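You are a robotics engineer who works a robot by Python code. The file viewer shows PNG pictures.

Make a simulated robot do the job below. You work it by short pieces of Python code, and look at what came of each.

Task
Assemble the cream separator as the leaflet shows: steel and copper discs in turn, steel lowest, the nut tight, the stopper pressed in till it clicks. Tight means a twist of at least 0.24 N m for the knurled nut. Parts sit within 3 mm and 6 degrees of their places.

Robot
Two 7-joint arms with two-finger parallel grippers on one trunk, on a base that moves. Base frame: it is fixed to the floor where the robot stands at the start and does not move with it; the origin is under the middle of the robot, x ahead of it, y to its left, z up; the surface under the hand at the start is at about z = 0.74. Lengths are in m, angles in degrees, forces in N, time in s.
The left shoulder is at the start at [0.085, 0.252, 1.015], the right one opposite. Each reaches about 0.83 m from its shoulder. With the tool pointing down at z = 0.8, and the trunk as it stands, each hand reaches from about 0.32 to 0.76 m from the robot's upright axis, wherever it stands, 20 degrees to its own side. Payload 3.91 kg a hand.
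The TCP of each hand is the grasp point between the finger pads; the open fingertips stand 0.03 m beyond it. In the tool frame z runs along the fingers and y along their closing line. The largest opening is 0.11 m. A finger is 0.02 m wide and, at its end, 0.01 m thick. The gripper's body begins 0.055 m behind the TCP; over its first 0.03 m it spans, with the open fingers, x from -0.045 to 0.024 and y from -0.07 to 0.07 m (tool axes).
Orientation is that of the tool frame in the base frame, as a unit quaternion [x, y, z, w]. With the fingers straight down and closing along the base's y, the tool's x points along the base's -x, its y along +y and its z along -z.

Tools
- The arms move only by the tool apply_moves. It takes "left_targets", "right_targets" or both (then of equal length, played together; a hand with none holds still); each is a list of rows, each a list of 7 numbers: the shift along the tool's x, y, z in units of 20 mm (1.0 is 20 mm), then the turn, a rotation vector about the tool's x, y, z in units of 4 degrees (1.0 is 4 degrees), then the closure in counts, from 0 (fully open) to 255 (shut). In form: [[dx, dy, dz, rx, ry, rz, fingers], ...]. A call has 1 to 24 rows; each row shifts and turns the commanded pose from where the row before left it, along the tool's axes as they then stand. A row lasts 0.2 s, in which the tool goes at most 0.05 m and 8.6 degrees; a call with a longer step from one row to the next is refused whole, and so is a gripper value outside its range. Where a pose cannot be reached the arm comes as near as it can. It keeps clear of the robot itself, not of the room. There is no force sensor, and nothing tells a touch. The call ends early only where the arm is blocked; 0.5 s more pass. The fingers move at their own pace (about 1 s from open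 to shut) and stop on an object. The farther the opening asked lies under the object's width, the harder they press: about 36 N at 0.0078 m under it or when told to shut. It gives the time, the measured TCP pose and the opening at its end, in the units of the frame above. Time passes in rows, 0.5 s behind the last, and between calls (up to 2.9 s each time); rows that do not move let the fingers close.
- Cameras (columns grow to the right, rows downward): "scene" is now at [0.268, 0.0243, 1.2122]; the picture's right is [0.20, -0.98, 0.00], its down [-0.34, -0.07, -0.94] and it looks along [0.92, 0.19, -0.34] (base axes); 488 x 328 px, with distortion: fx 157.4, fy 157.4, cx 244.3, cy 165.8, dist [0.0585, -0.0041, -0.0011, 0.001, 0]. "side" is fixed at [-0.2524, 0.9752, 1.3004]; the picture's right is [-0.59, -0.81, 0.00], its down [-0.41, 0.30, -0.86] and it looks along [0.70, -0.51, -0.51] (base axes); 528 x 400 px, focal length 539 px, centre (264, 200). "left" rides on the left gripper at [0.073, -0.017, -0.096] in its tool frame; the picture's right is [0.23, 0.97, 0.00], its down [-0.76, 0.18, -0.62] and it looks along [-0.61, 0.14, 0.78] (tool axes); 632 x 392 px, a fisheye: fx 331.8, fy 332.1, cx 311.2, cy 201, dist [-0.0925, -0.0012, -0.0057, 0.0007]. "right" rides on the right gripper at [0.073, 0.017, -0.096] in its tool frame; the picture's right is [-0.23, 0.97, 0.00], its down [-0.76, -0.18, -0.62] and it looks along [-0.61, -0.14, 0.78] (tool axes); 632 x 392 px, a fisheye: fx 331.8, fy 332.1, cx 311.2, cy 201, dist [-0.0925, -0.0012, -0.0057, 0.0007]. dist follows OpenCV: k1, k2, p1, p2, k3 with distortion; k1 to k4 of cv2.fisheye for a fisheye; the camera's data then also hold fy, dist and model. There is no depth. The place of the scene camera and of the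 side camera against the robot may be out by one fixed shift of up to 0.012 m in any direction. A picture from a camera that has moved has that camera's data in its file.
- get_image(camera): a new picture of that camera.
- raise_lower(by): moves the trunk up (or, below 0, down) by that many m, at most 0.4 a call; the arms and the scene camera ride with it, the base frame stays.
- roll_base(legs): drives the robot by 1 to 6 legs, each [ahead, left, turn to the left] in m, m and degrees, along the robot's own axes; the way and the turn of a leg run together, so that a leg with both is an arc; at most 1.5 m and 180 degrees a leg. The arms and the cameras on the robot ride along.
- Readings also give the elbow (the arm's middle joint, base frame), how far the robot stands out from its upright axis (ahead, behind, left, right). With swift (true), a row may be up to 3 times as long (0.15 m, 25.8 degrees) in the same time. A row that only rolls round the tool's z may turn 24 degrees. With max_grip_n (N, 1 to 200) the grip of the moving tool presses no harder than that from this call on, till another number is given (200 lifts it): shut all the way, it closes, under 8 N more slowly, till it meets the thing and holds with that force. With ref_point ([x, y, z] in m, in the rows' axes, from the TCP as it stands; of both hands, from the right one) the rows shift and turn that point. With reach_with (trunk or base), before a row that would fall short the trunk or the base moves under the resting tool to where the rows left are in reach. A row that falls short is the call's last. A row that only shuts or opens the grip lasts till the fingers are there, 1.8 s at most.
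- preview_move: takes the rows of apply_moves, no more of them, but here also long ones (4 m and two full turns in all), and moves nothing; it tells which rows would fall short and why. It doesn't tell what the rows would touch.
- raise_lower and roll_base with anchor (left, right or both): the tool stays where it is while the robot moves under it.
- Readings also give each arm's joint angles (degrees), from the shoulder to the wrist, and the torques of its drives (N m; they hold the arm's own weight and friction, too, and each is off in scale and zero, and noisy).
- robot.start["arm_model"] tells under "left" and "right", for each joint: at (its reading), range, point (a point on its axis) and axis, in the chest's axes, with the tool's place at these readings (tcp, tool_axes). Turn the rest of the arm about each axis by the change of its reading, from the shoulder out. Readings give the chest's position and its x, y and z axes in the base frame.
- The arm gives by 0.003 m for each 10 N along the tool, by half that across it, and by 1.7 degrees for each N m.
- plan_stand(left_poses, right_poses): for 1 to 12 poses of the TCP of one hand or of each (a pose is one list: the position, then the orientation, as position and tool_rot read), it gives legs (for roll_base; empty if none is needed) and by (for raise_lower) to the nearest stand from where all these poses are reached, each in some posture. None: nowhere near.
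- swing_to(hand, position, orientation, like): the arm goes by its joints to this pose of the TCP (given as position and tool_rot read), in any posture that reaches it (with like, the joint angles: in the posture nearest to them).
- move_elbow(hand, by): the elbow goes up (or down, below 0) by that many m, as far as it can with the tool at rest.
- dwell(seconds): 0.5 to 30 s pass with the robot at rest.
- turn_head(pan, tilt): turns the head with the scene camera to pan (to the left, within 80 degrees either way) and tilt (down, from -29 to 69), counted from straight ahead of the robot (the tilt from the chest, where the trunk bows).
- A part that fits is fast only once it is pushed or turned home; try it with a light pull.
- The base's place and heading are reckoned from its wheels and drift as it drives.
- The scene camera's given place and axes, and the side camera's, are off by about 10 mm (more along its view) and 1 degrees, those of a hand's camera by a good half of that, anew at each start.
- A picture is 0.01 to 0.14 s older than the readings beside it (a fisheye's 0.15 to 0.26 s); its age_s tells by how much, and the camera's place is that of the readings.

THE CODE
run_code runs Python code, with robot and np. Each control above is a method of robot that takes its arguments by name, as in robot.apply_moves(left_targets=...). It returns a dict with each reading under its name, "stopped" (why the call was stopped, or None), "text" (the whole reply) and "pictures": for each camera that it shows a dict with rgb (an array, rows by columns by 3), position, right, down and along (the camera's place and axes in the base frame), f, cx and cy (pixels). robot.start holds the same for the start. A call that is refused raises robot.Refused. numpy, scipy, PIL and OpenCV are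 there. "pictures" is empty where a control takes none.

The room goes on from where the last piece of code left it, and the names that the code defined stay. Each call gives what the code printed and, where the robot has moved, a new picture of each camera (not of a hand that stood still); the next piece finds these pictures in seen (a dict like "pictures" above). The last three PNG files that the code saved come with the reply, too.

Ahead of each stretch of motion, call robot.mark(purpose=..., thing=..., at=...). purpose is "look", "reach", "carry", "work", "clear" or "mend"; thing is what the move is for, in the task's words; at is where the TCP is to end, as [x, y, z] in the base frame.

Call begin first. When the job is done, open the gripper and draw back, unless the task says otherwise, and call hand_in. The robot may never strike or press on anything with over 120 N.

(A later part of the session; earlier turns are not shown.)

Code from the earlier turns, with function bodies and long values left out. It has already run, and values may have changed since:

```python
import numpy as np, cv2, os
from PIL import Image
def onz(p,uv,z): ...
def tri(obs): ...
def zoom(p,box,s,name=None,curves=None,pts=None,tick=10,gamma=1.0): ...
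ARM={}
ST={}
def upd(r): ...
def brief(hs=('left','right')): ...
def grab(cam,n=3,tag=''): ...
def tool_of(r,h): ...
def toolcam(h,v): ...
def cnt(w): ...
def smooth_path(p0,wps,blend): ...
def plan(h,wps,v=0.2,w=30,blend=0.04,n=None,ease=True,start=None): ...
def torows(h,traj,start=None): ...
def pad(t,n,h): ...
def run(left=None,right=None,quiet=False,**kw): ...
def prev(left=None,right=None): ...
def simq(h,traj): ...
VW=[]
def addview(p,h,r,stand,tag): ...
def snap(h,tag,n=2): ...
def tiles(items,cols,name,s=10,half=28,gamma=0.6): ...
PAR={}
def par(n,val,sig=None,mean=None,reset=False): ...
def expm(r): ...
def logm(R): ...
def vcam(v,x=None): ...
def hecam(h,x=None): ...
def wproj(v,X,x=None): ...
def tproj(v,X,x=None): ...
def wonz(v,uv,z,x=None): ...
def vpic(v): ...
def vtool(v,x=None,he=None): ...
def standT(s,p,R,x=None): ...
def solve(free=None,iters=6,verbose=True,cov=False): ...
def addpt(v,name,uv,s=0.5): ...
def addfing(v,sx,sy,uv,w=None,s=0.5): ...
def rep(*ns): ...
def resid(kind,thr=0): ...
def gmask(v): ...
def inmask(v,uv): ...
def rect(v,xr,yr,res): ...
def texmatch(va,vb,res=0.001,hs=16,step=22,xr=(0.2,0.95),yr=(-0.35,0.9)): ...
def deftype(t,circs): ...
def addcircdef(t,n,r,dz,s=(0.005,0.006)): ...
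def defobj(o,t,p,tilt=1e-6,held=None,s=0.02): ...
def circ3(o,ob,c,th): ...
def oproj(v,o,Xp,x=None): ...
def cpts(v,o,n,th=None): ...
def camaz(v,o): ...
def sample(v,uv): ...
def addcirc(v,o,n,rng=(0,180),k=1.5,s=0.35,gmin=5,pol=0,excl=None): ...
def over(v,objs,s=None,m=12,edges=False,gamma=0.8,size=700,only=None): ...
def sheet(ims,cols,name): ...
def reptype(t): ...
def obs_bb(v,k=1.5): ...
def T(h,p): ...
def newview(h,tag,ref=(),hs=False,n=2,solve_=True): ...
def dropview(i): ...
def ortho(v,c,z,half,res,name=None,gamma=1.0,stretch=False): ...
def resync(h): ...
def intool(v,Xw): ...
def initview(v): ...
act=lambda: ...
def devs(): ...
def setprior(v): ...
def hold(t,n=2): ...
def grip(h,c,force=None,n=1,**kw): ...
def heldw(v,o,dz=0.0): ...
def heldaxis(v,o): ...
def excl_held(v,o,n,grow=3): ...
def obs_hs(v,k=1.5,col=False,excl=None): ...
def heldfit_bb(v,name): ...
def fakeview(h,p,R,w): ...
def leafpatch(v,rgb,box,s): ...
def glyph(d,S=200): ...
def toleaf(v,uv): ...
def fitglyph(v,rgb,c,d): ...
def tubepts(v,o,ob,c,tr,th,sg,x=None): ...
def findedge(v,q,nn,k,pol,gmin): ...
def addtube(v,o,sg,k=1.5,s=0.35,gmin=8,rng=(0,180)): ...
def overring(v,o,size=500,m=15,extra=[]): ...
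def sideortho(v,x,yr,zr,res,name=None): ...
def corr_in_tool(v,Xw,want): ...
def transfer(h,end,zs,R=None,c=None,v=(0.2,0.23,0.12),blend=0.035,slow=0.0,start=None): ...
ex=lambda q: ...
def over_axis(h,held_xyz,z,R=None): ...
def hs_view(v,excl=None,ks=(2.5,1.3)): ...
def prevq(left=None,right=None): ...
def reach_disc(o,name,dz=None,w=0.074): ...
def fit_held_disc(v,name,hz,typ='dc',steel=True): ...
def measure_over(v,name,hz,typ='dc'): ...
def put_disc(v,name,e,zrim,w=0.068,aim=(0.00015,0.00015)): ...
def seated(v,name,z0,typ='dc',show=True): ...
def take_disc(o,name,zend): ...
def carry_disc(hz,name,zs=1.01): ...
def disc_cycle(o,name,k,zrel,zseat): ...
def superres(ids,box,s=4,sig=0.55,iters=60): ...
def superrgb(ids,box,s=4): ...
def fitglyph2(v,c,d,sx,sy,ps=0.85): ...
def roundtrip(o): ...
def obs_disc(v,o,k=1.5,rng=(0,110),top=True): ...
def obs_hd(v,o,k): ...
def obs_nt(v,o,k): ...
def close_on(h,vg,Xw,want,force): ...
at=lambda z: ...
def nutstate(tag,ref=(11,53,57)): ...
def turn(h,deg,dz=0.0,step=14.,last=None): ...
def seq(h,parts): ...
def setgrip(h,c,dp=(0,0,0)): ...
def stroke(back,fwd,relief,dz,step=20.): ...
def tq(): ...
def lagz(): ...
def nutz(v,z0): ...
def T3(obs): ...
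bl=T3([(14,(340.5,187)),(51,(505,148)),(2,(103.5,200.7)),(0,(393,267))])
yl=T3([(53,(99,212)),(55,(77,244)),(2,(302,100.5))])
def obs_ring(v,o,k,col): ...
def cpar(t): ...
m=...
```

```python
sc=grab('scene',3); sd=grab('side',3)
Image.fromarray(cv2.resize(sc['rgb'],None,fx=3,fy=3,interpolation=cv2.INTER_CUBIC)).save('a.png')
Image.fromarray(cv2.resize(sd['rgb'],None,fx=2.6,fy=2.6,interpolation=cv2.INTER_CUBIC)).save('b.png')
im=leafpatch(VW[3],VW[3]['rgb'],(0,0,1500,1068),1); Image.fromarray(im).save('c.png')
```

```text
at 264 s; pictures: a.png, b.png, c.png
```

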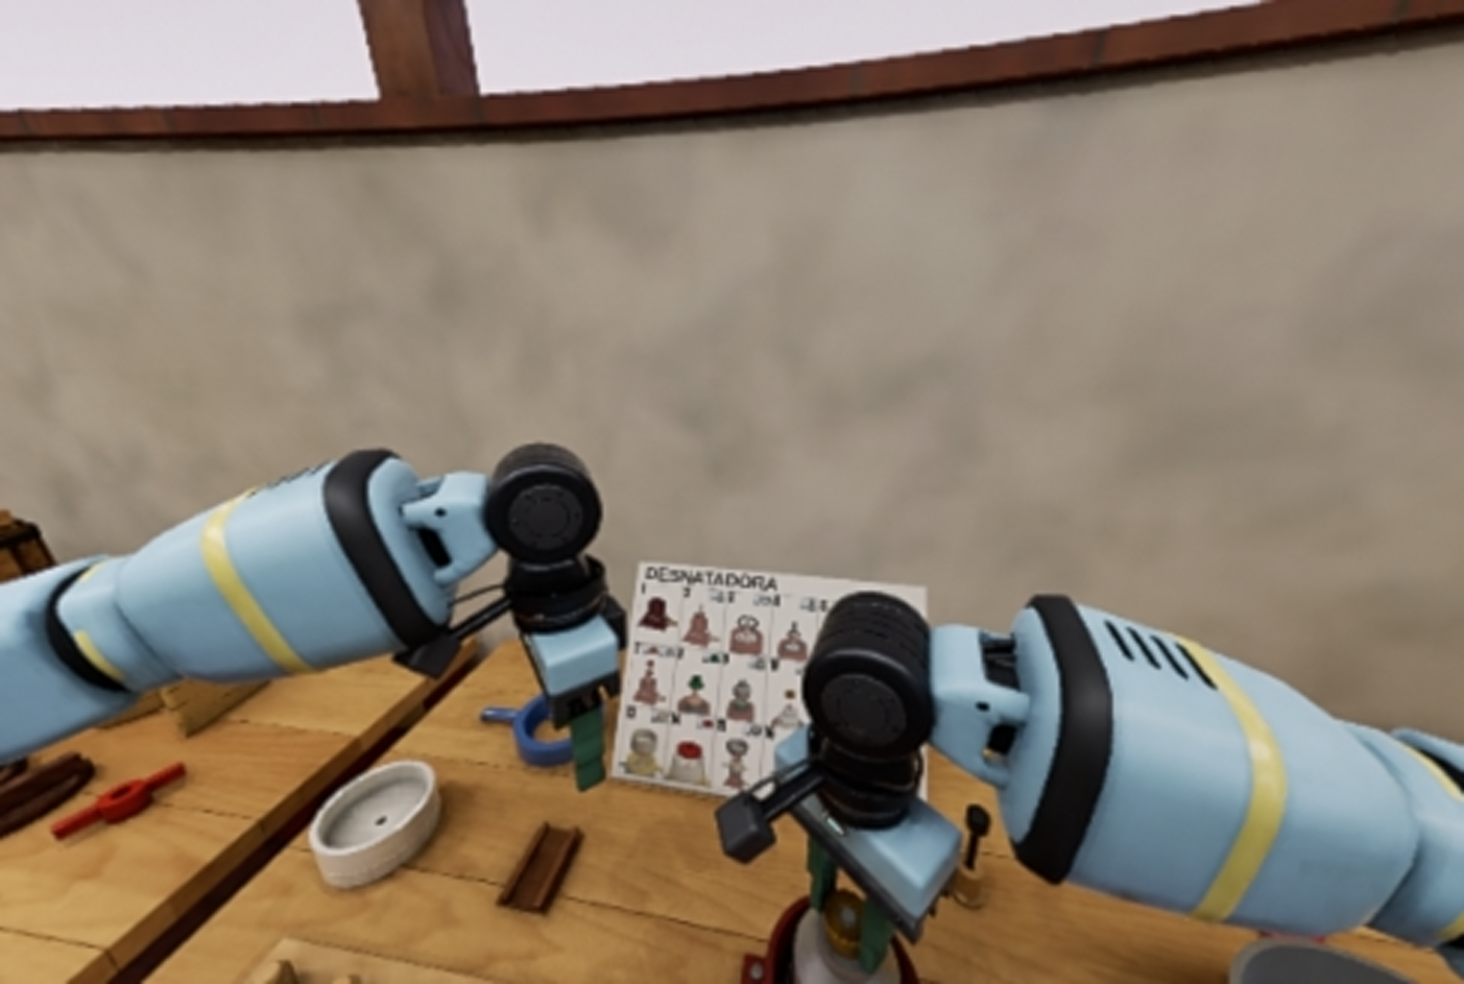

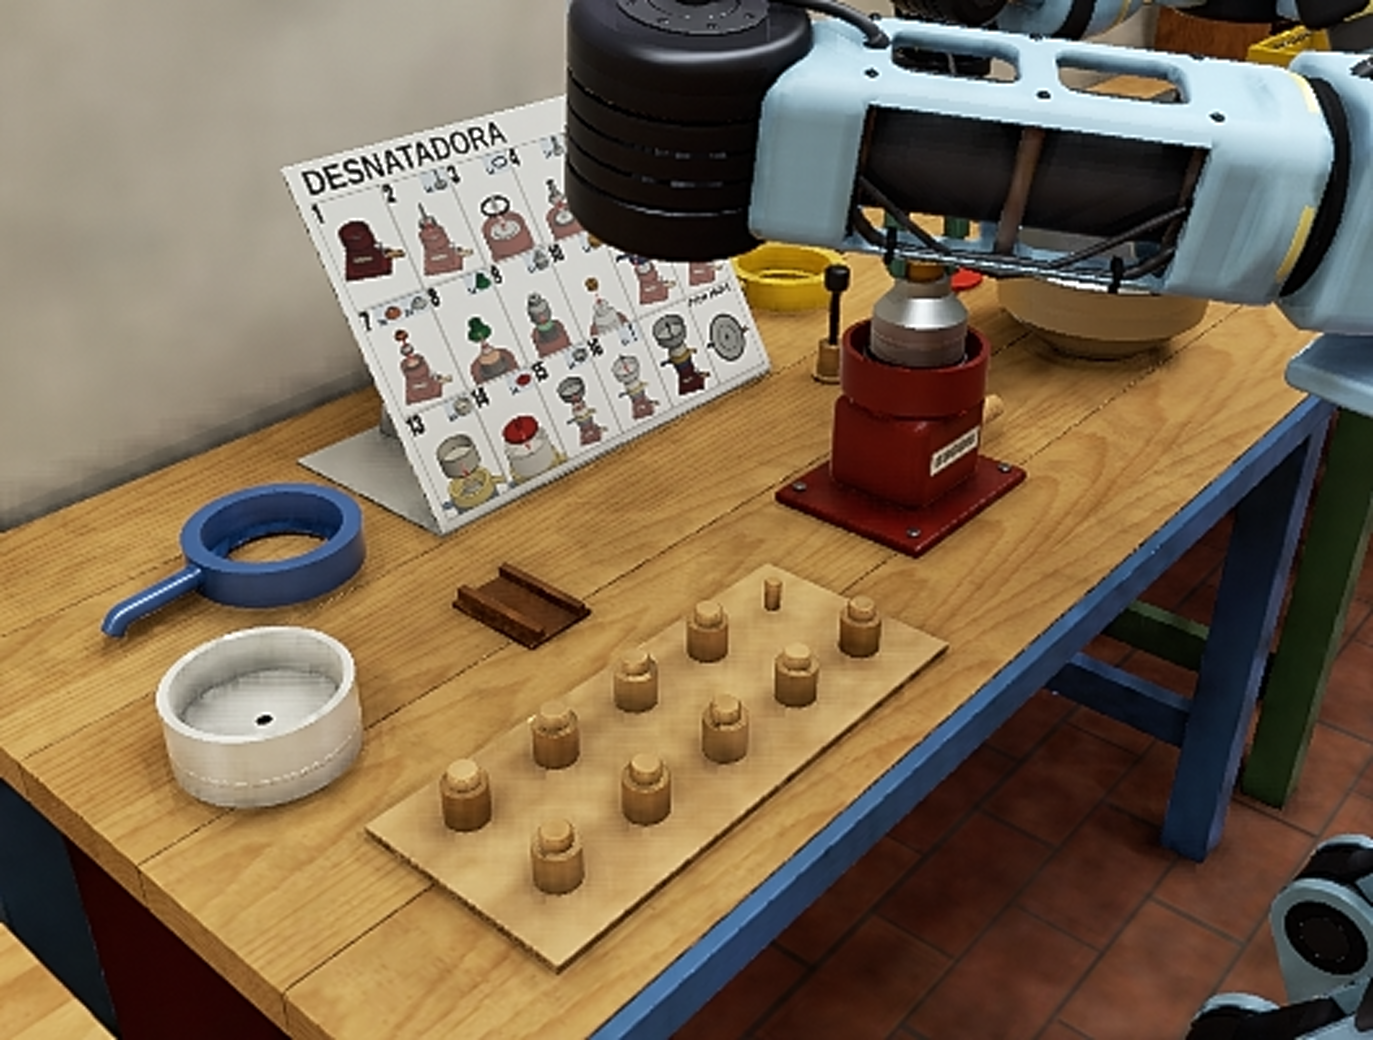

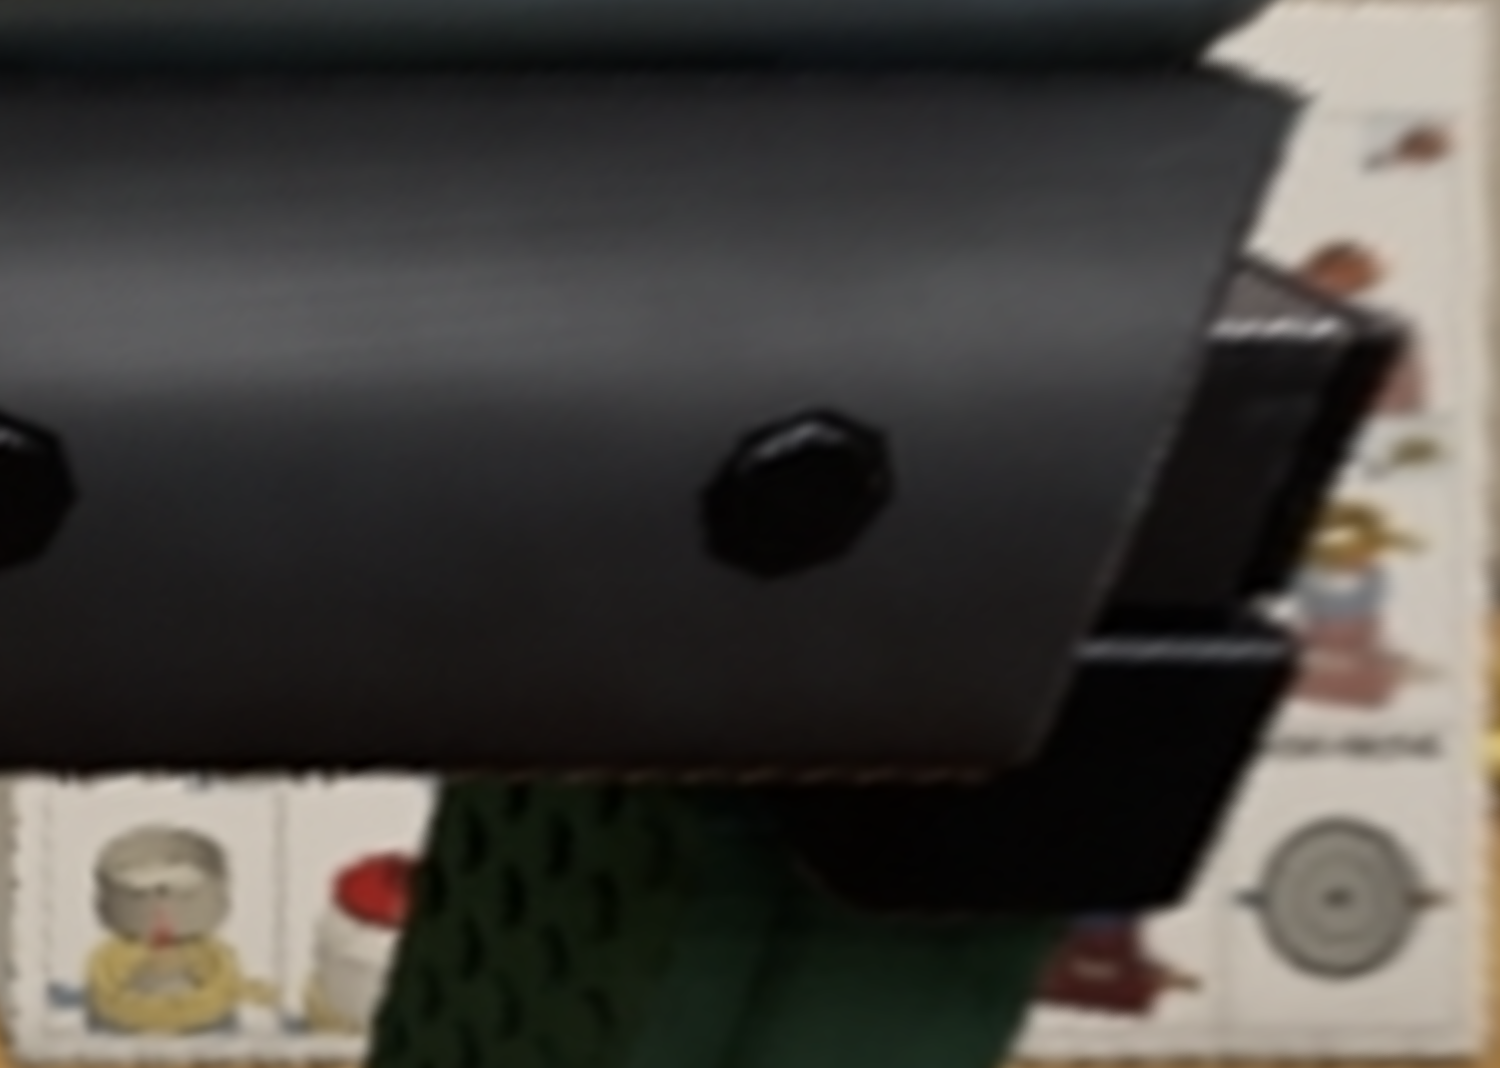

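```python
ims=[]
for i in [0,1,4,5,11,14,15,16,18,22,54,55]:
    im=leafpatch(VW[i],VW[i]['rgb'],(0,0,1500,1068),0.33); cv2.putText(im,str(i),(5,25),0,0.9,(0,255,255),2); ims.append(im)
sheet(ims,4,'a.png')
ims=[]
for i in [1,4,5,11,15,52,53,54,55,60,61,51]:
    im=VW[i]['rgb'].copy(); cv2.putText(im,str(i),(5,25),0,0.9,(0,255,255),2); ims.append(im)
sheet(ims,3,'b.png')
```

```text
at 264 s; pictures: a.png, b.png
```

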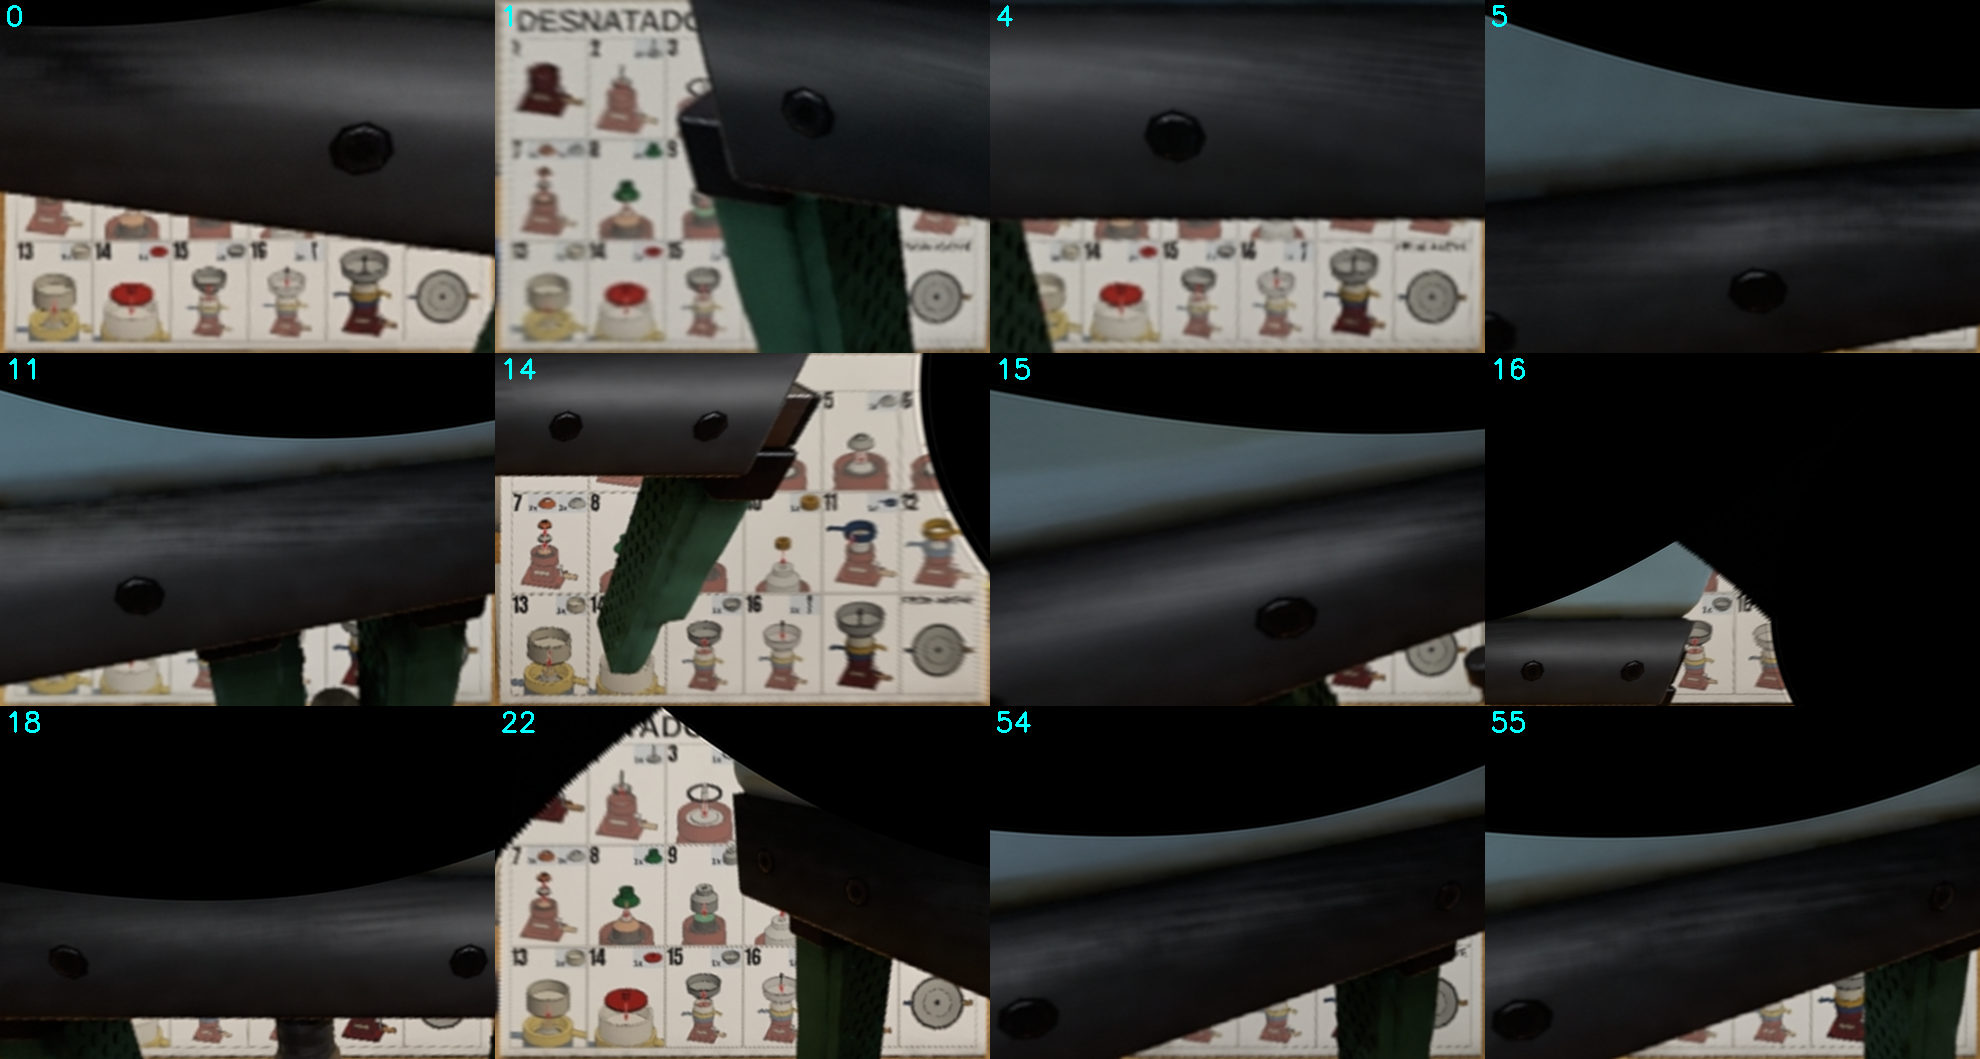

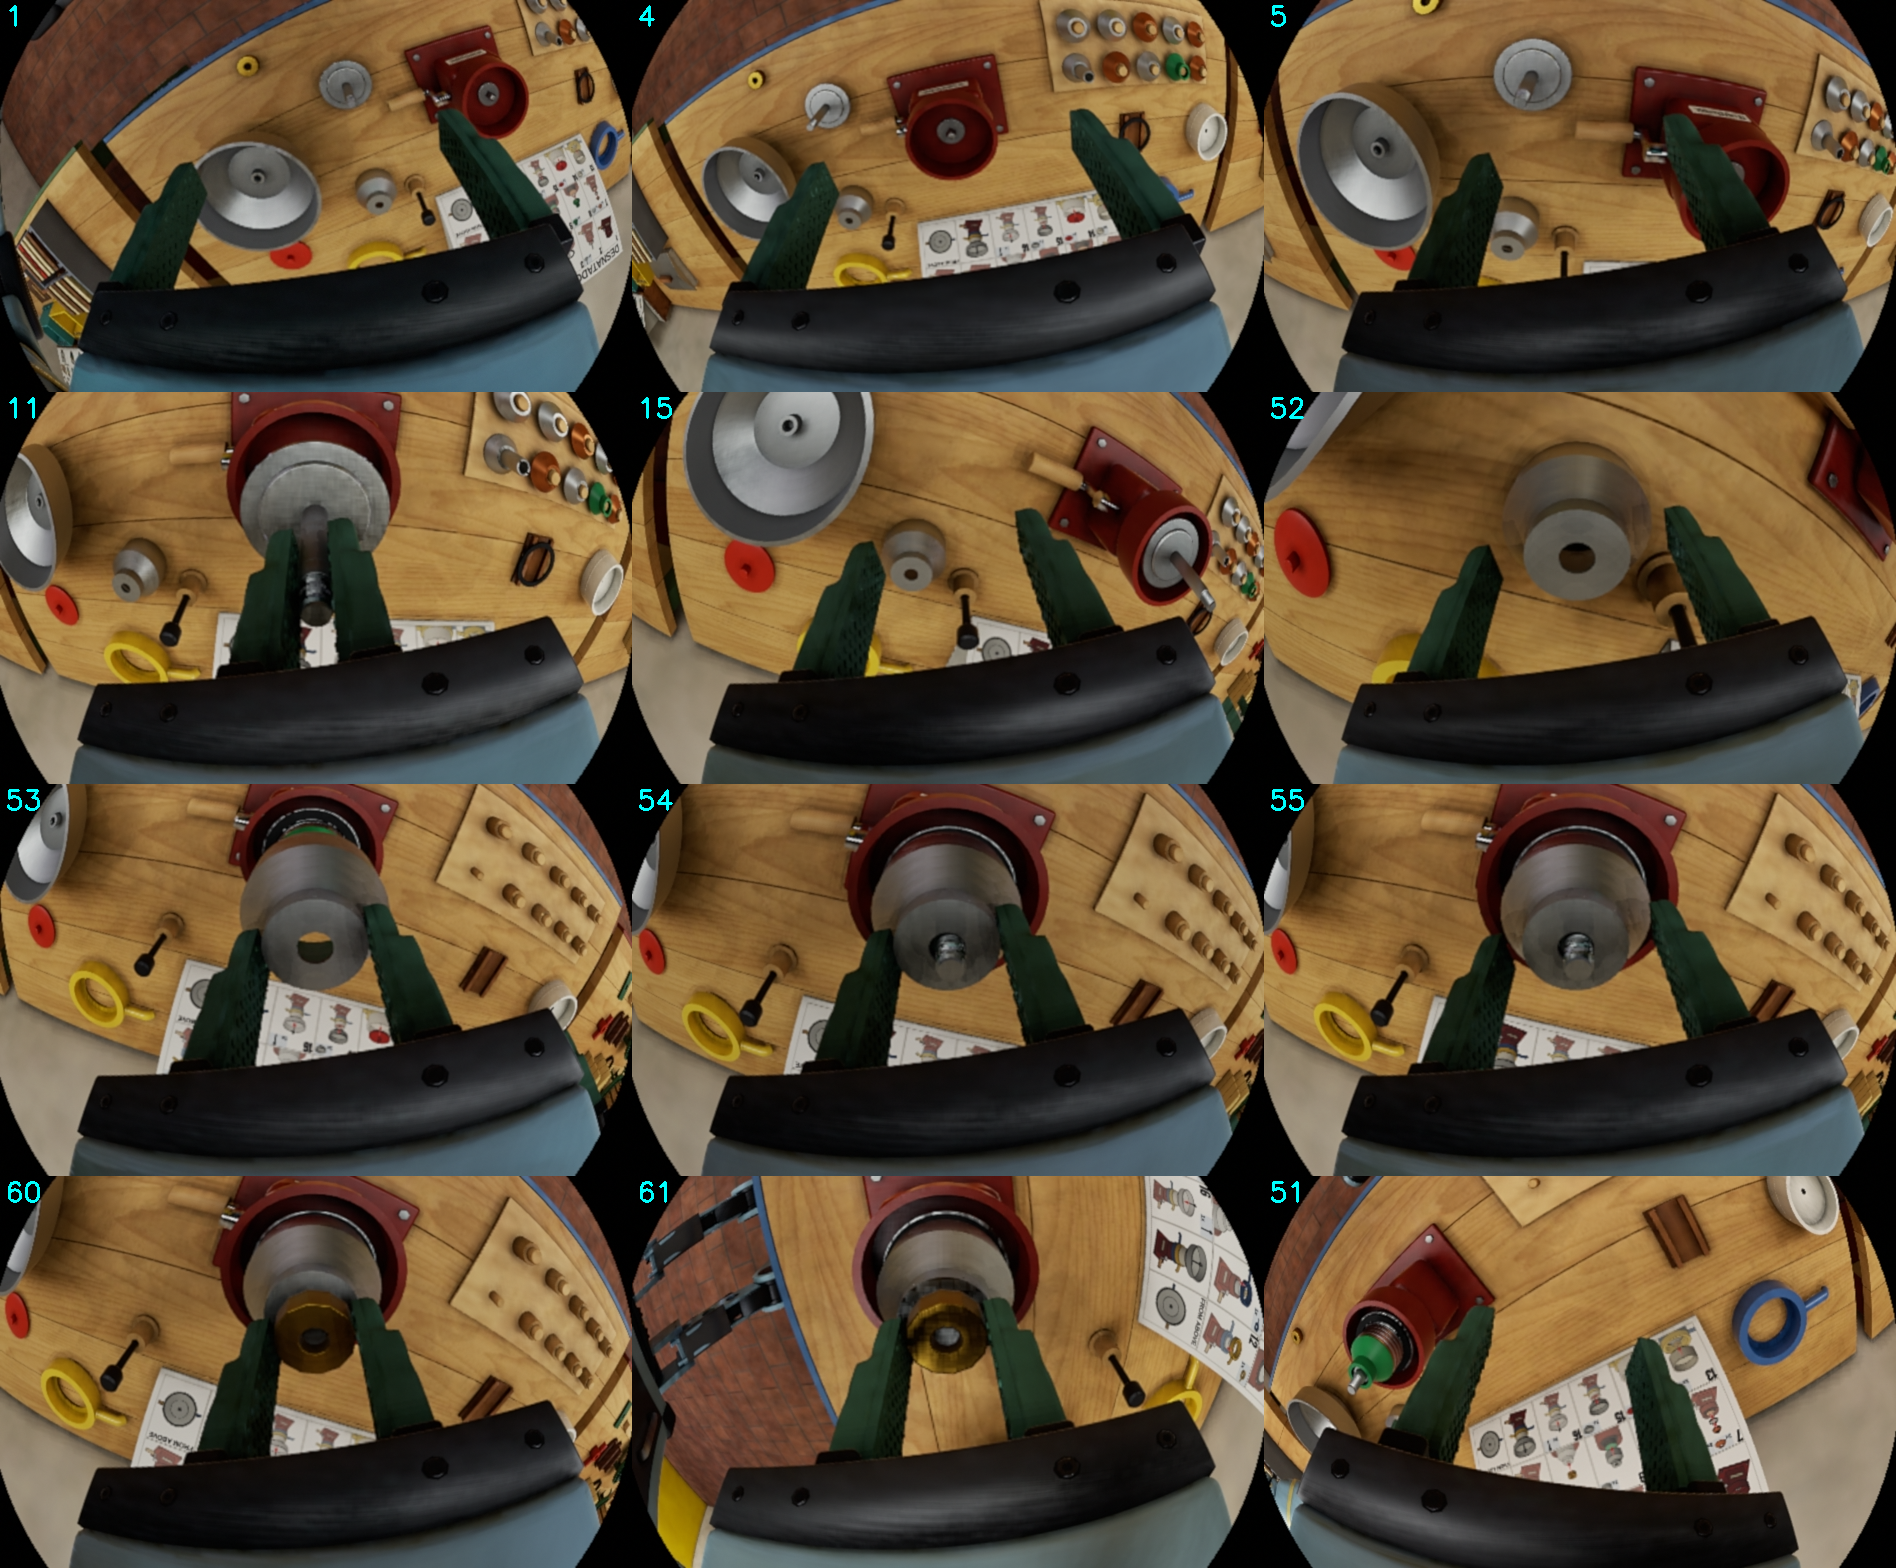

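```python
ims=[]
for i,box in [(61,(990,400,1500,1068)),(14,(990,400,1500,1068)),(51,(990,400,1500,1068))]:
    ims.append(leafpatch(VW[i],VW[i]['rgb'],box,1.3))
sheet(ims,3,'a.png')
ims=[]
for i in [22,51,14]:
    ims.append(leafpatch(VW[i],VW[i]['rgb'],(20,710,1480,1068),1.25))
sheet(ims,1,'b.png')
ims=[over(VW[51],['bl'],m=40,size=600,only=[]),over(VW[2],['bl'],m=45,size=600,only=[]),over(VW[14],['bl'],m=40,size=600,only=[]),over(VW[53],['yl'],m=40,size=600,only=[]),over(VW[60],['yl'],m=40,size=600,only=[]),over(VW[2],['yl'],m=40,size=600,only=[])]
sheet(ims,3,'c.png')
for t in['bl','yl','cp']: cpar(t)
```

```text
at 264 s; pictures: a.png, b.png, c.png
```

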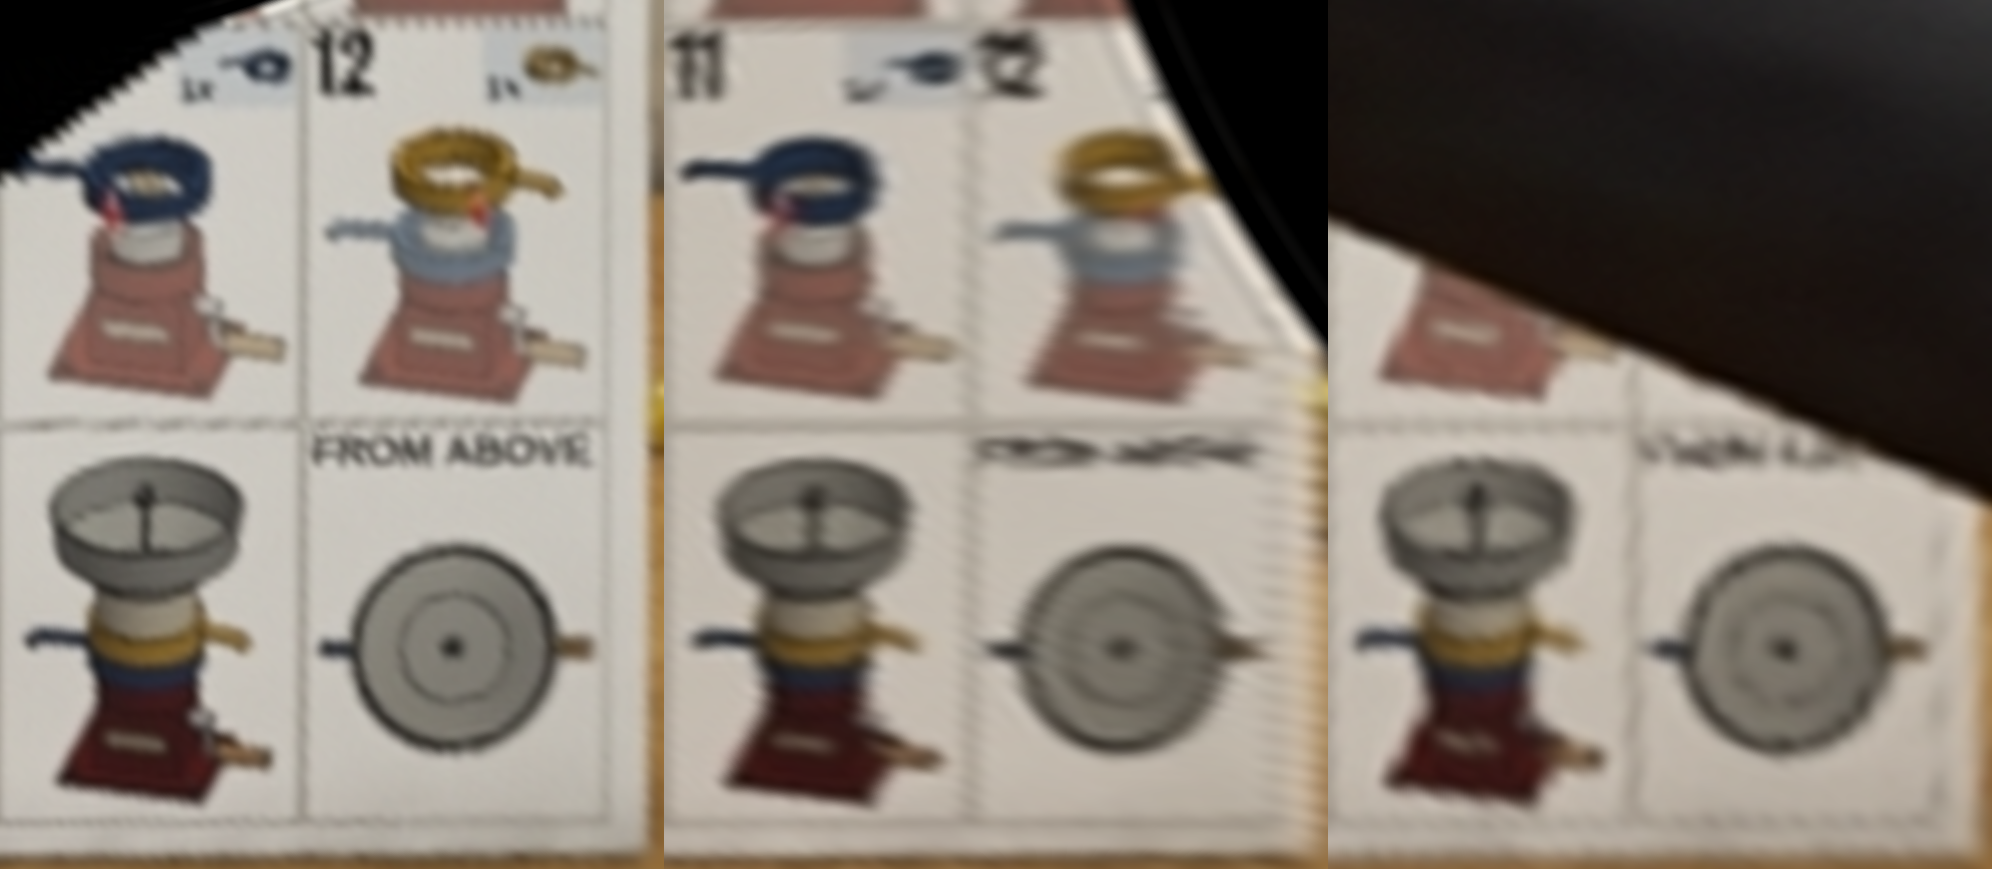

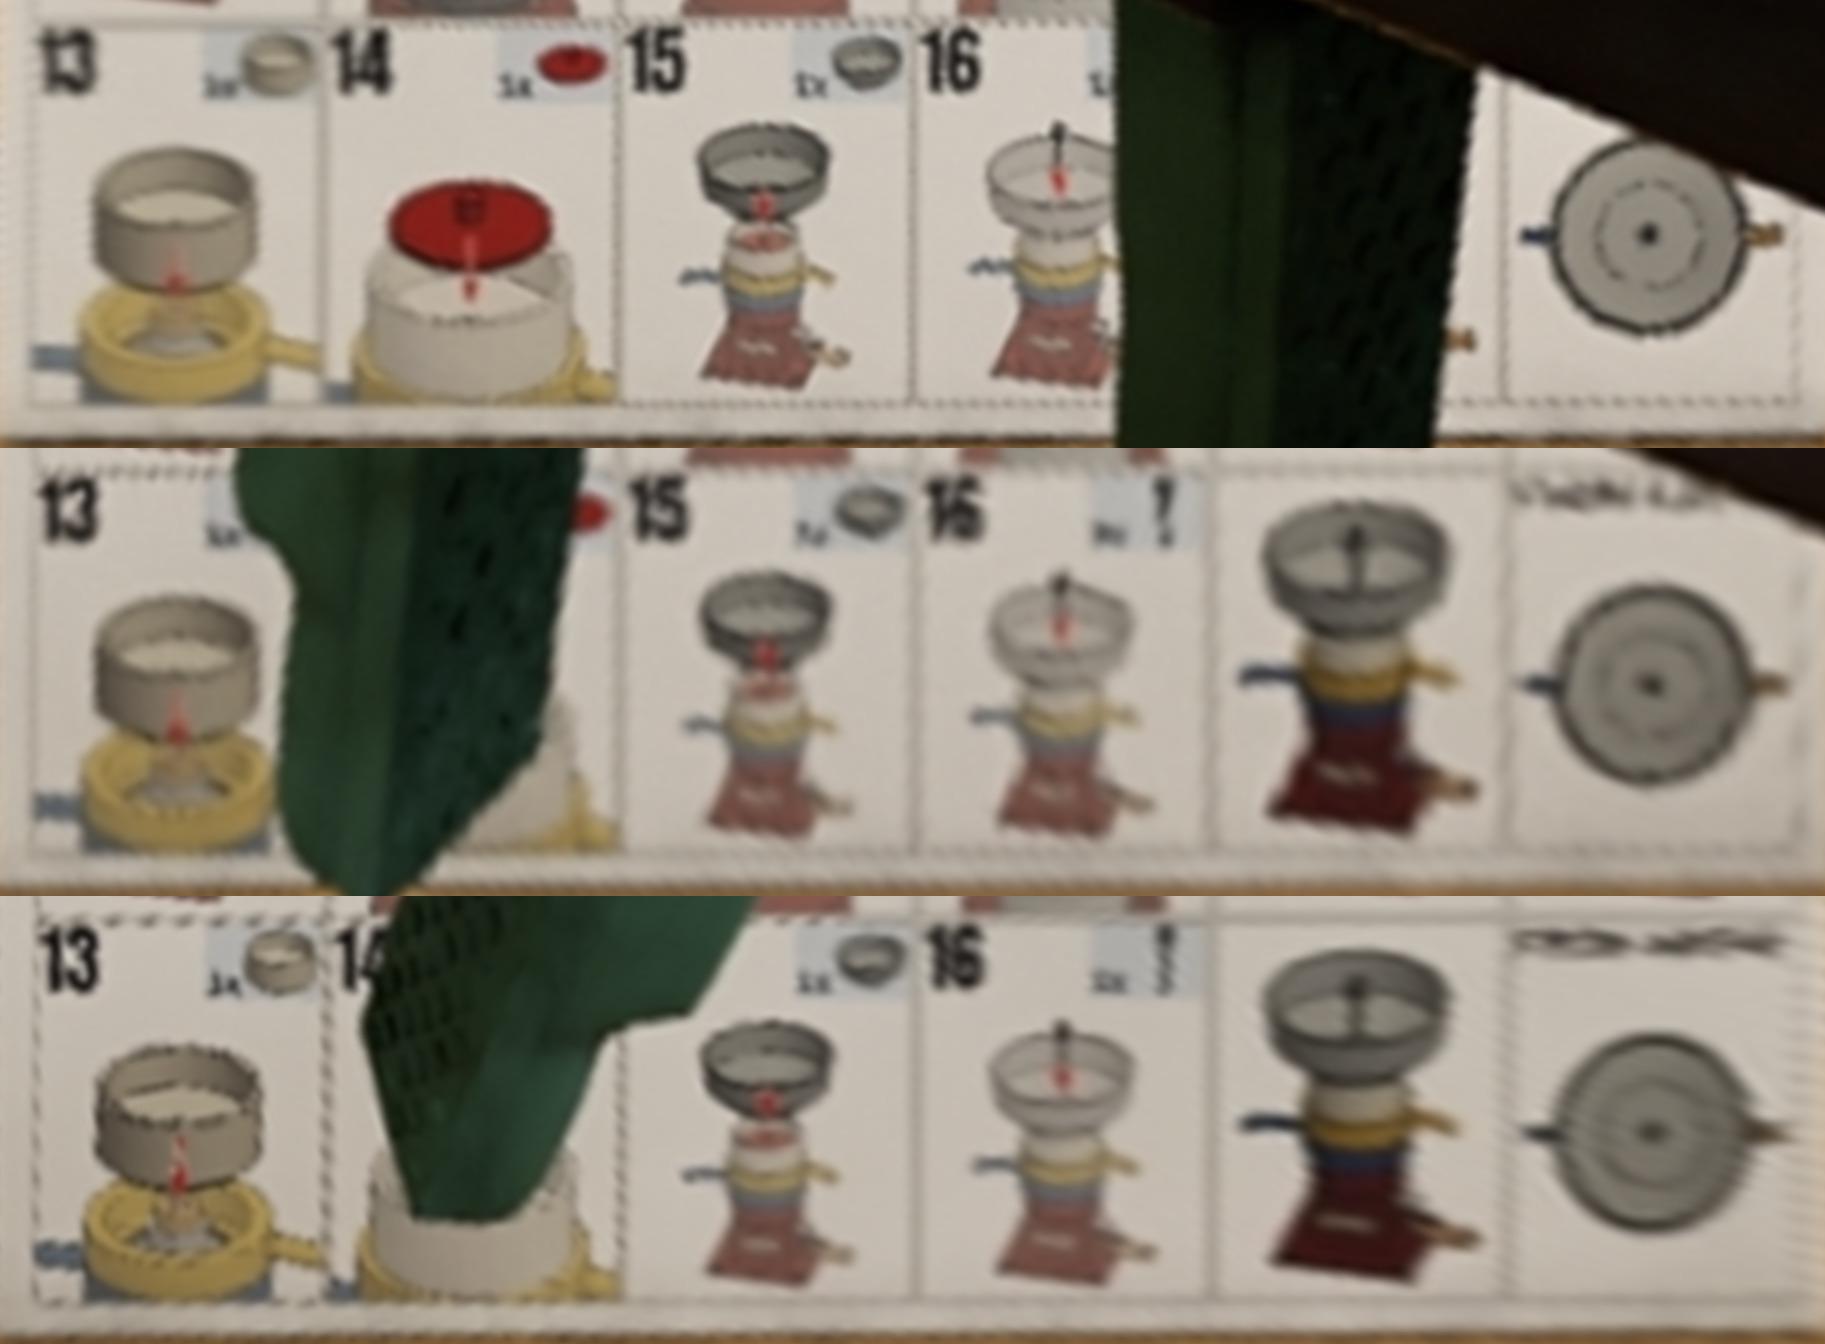

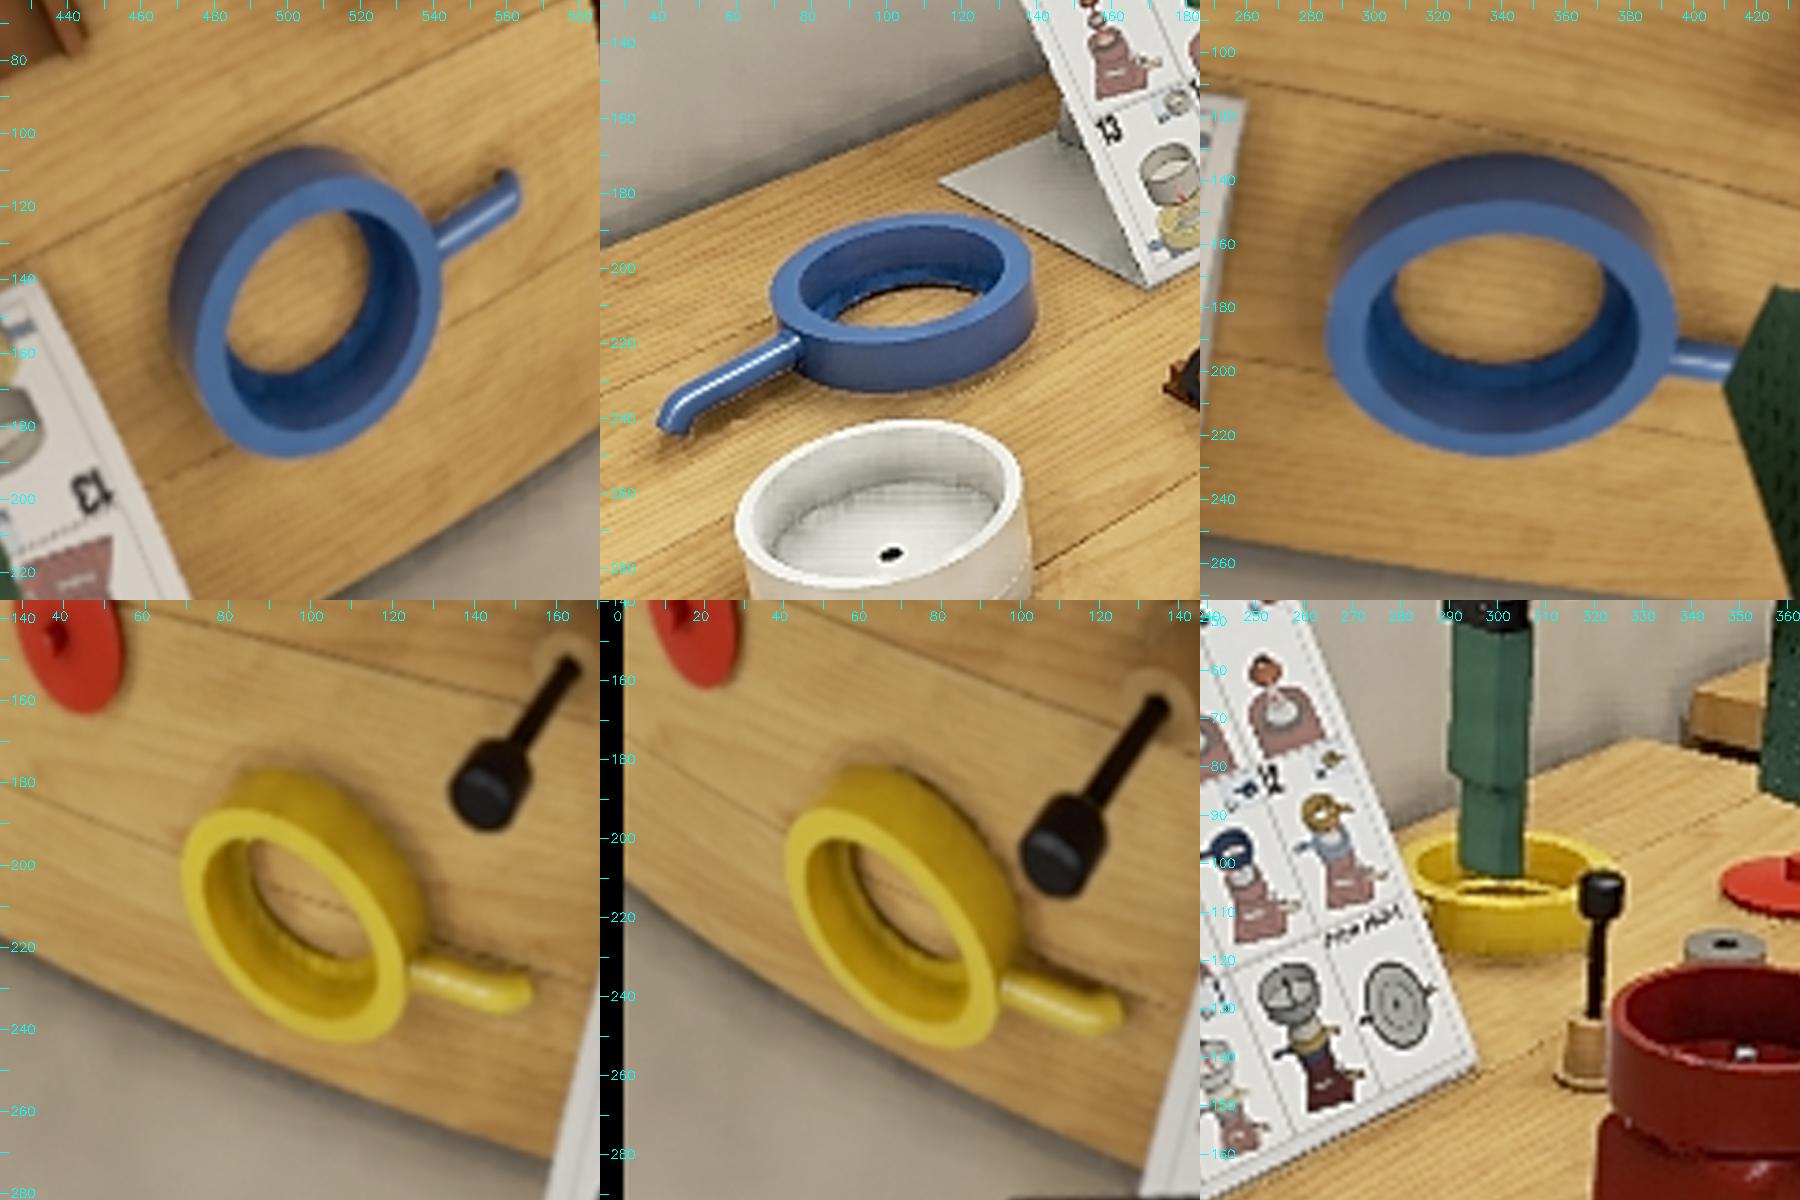

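```python
def crop(v,X,hf,size=600,gamma=0.8,**kw):
    c=wproj(v,np.array(X,float)); im=zoom(v,(int(c[0])-hf,int(c[1])-hf,int(c[0])+hf,int(c[1])+hf),size/(2*hf),gamma=gamma,**kw); im=cv2.resize(im,(size,size)); cv2.putText(im,str(v['id']),(size-50,size-10),0,0.8,(0,255,255),2); return im
vs=snap('side','S2',3); initview(vs)
tk=[0.588,-0.130,0.80]
sheet([crop(VW[1],tk,75),crop(VW[4],tk,65),crop(VW[15],tk,105),crop(VW[7],tk,90),crop(VW[2],tk,60),crop(VW[10],tk,90)],3,'a.png')
fl=[0.807,-0.131,0.75]
sheet([crop(VW[52],fl,55),crop(VW[15],fl,35),crop(VW[11],fl,30),crop(VW[2],fl,30),crop(VW[53],fl,30),crop(VW[56],fl,30)],3,'b.png')
sp=[0.677,0.145,0.80]
sheet([crop(VW[52],sp,80),crop(VW[15],sp,50),crop(VW[11],sp,50),crop(VW[2],sp,35),crop(VW[61],sp,50),crop(VW[54],sp,50)],3,'c.png')
print(ST['stands out'],ST['chest position'],ST['chest axes'],np.degrees(ARM['right']['rng']),np.degrees(ARM['left']['rng']))
```

```text
view 66 S2
[0.576, 0.291, 0.523, 0.356] [0.0405, 0.1476, 1.1444] [[0.8671, 0.2108, -0.4513], [-0.2362, 0.9717, 0.0], [0.4385, 0.1066, 0.8924]] [[ -66.  170.]
 [ -23.  147.]
 [-147.  147.]
 [   2.  144.]
 [-164.  164.]
 [-115.  115.]
 [-172.  172.]] [[ -66.  170.]
 [ -23.  147.]
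 [-147.  147.]
 [   2.  144.]
 [-164.  164.]
 [-115.  115.]
 [-172.  172.]]
at 264 s; pictures: a.png, b.png, c.png
```

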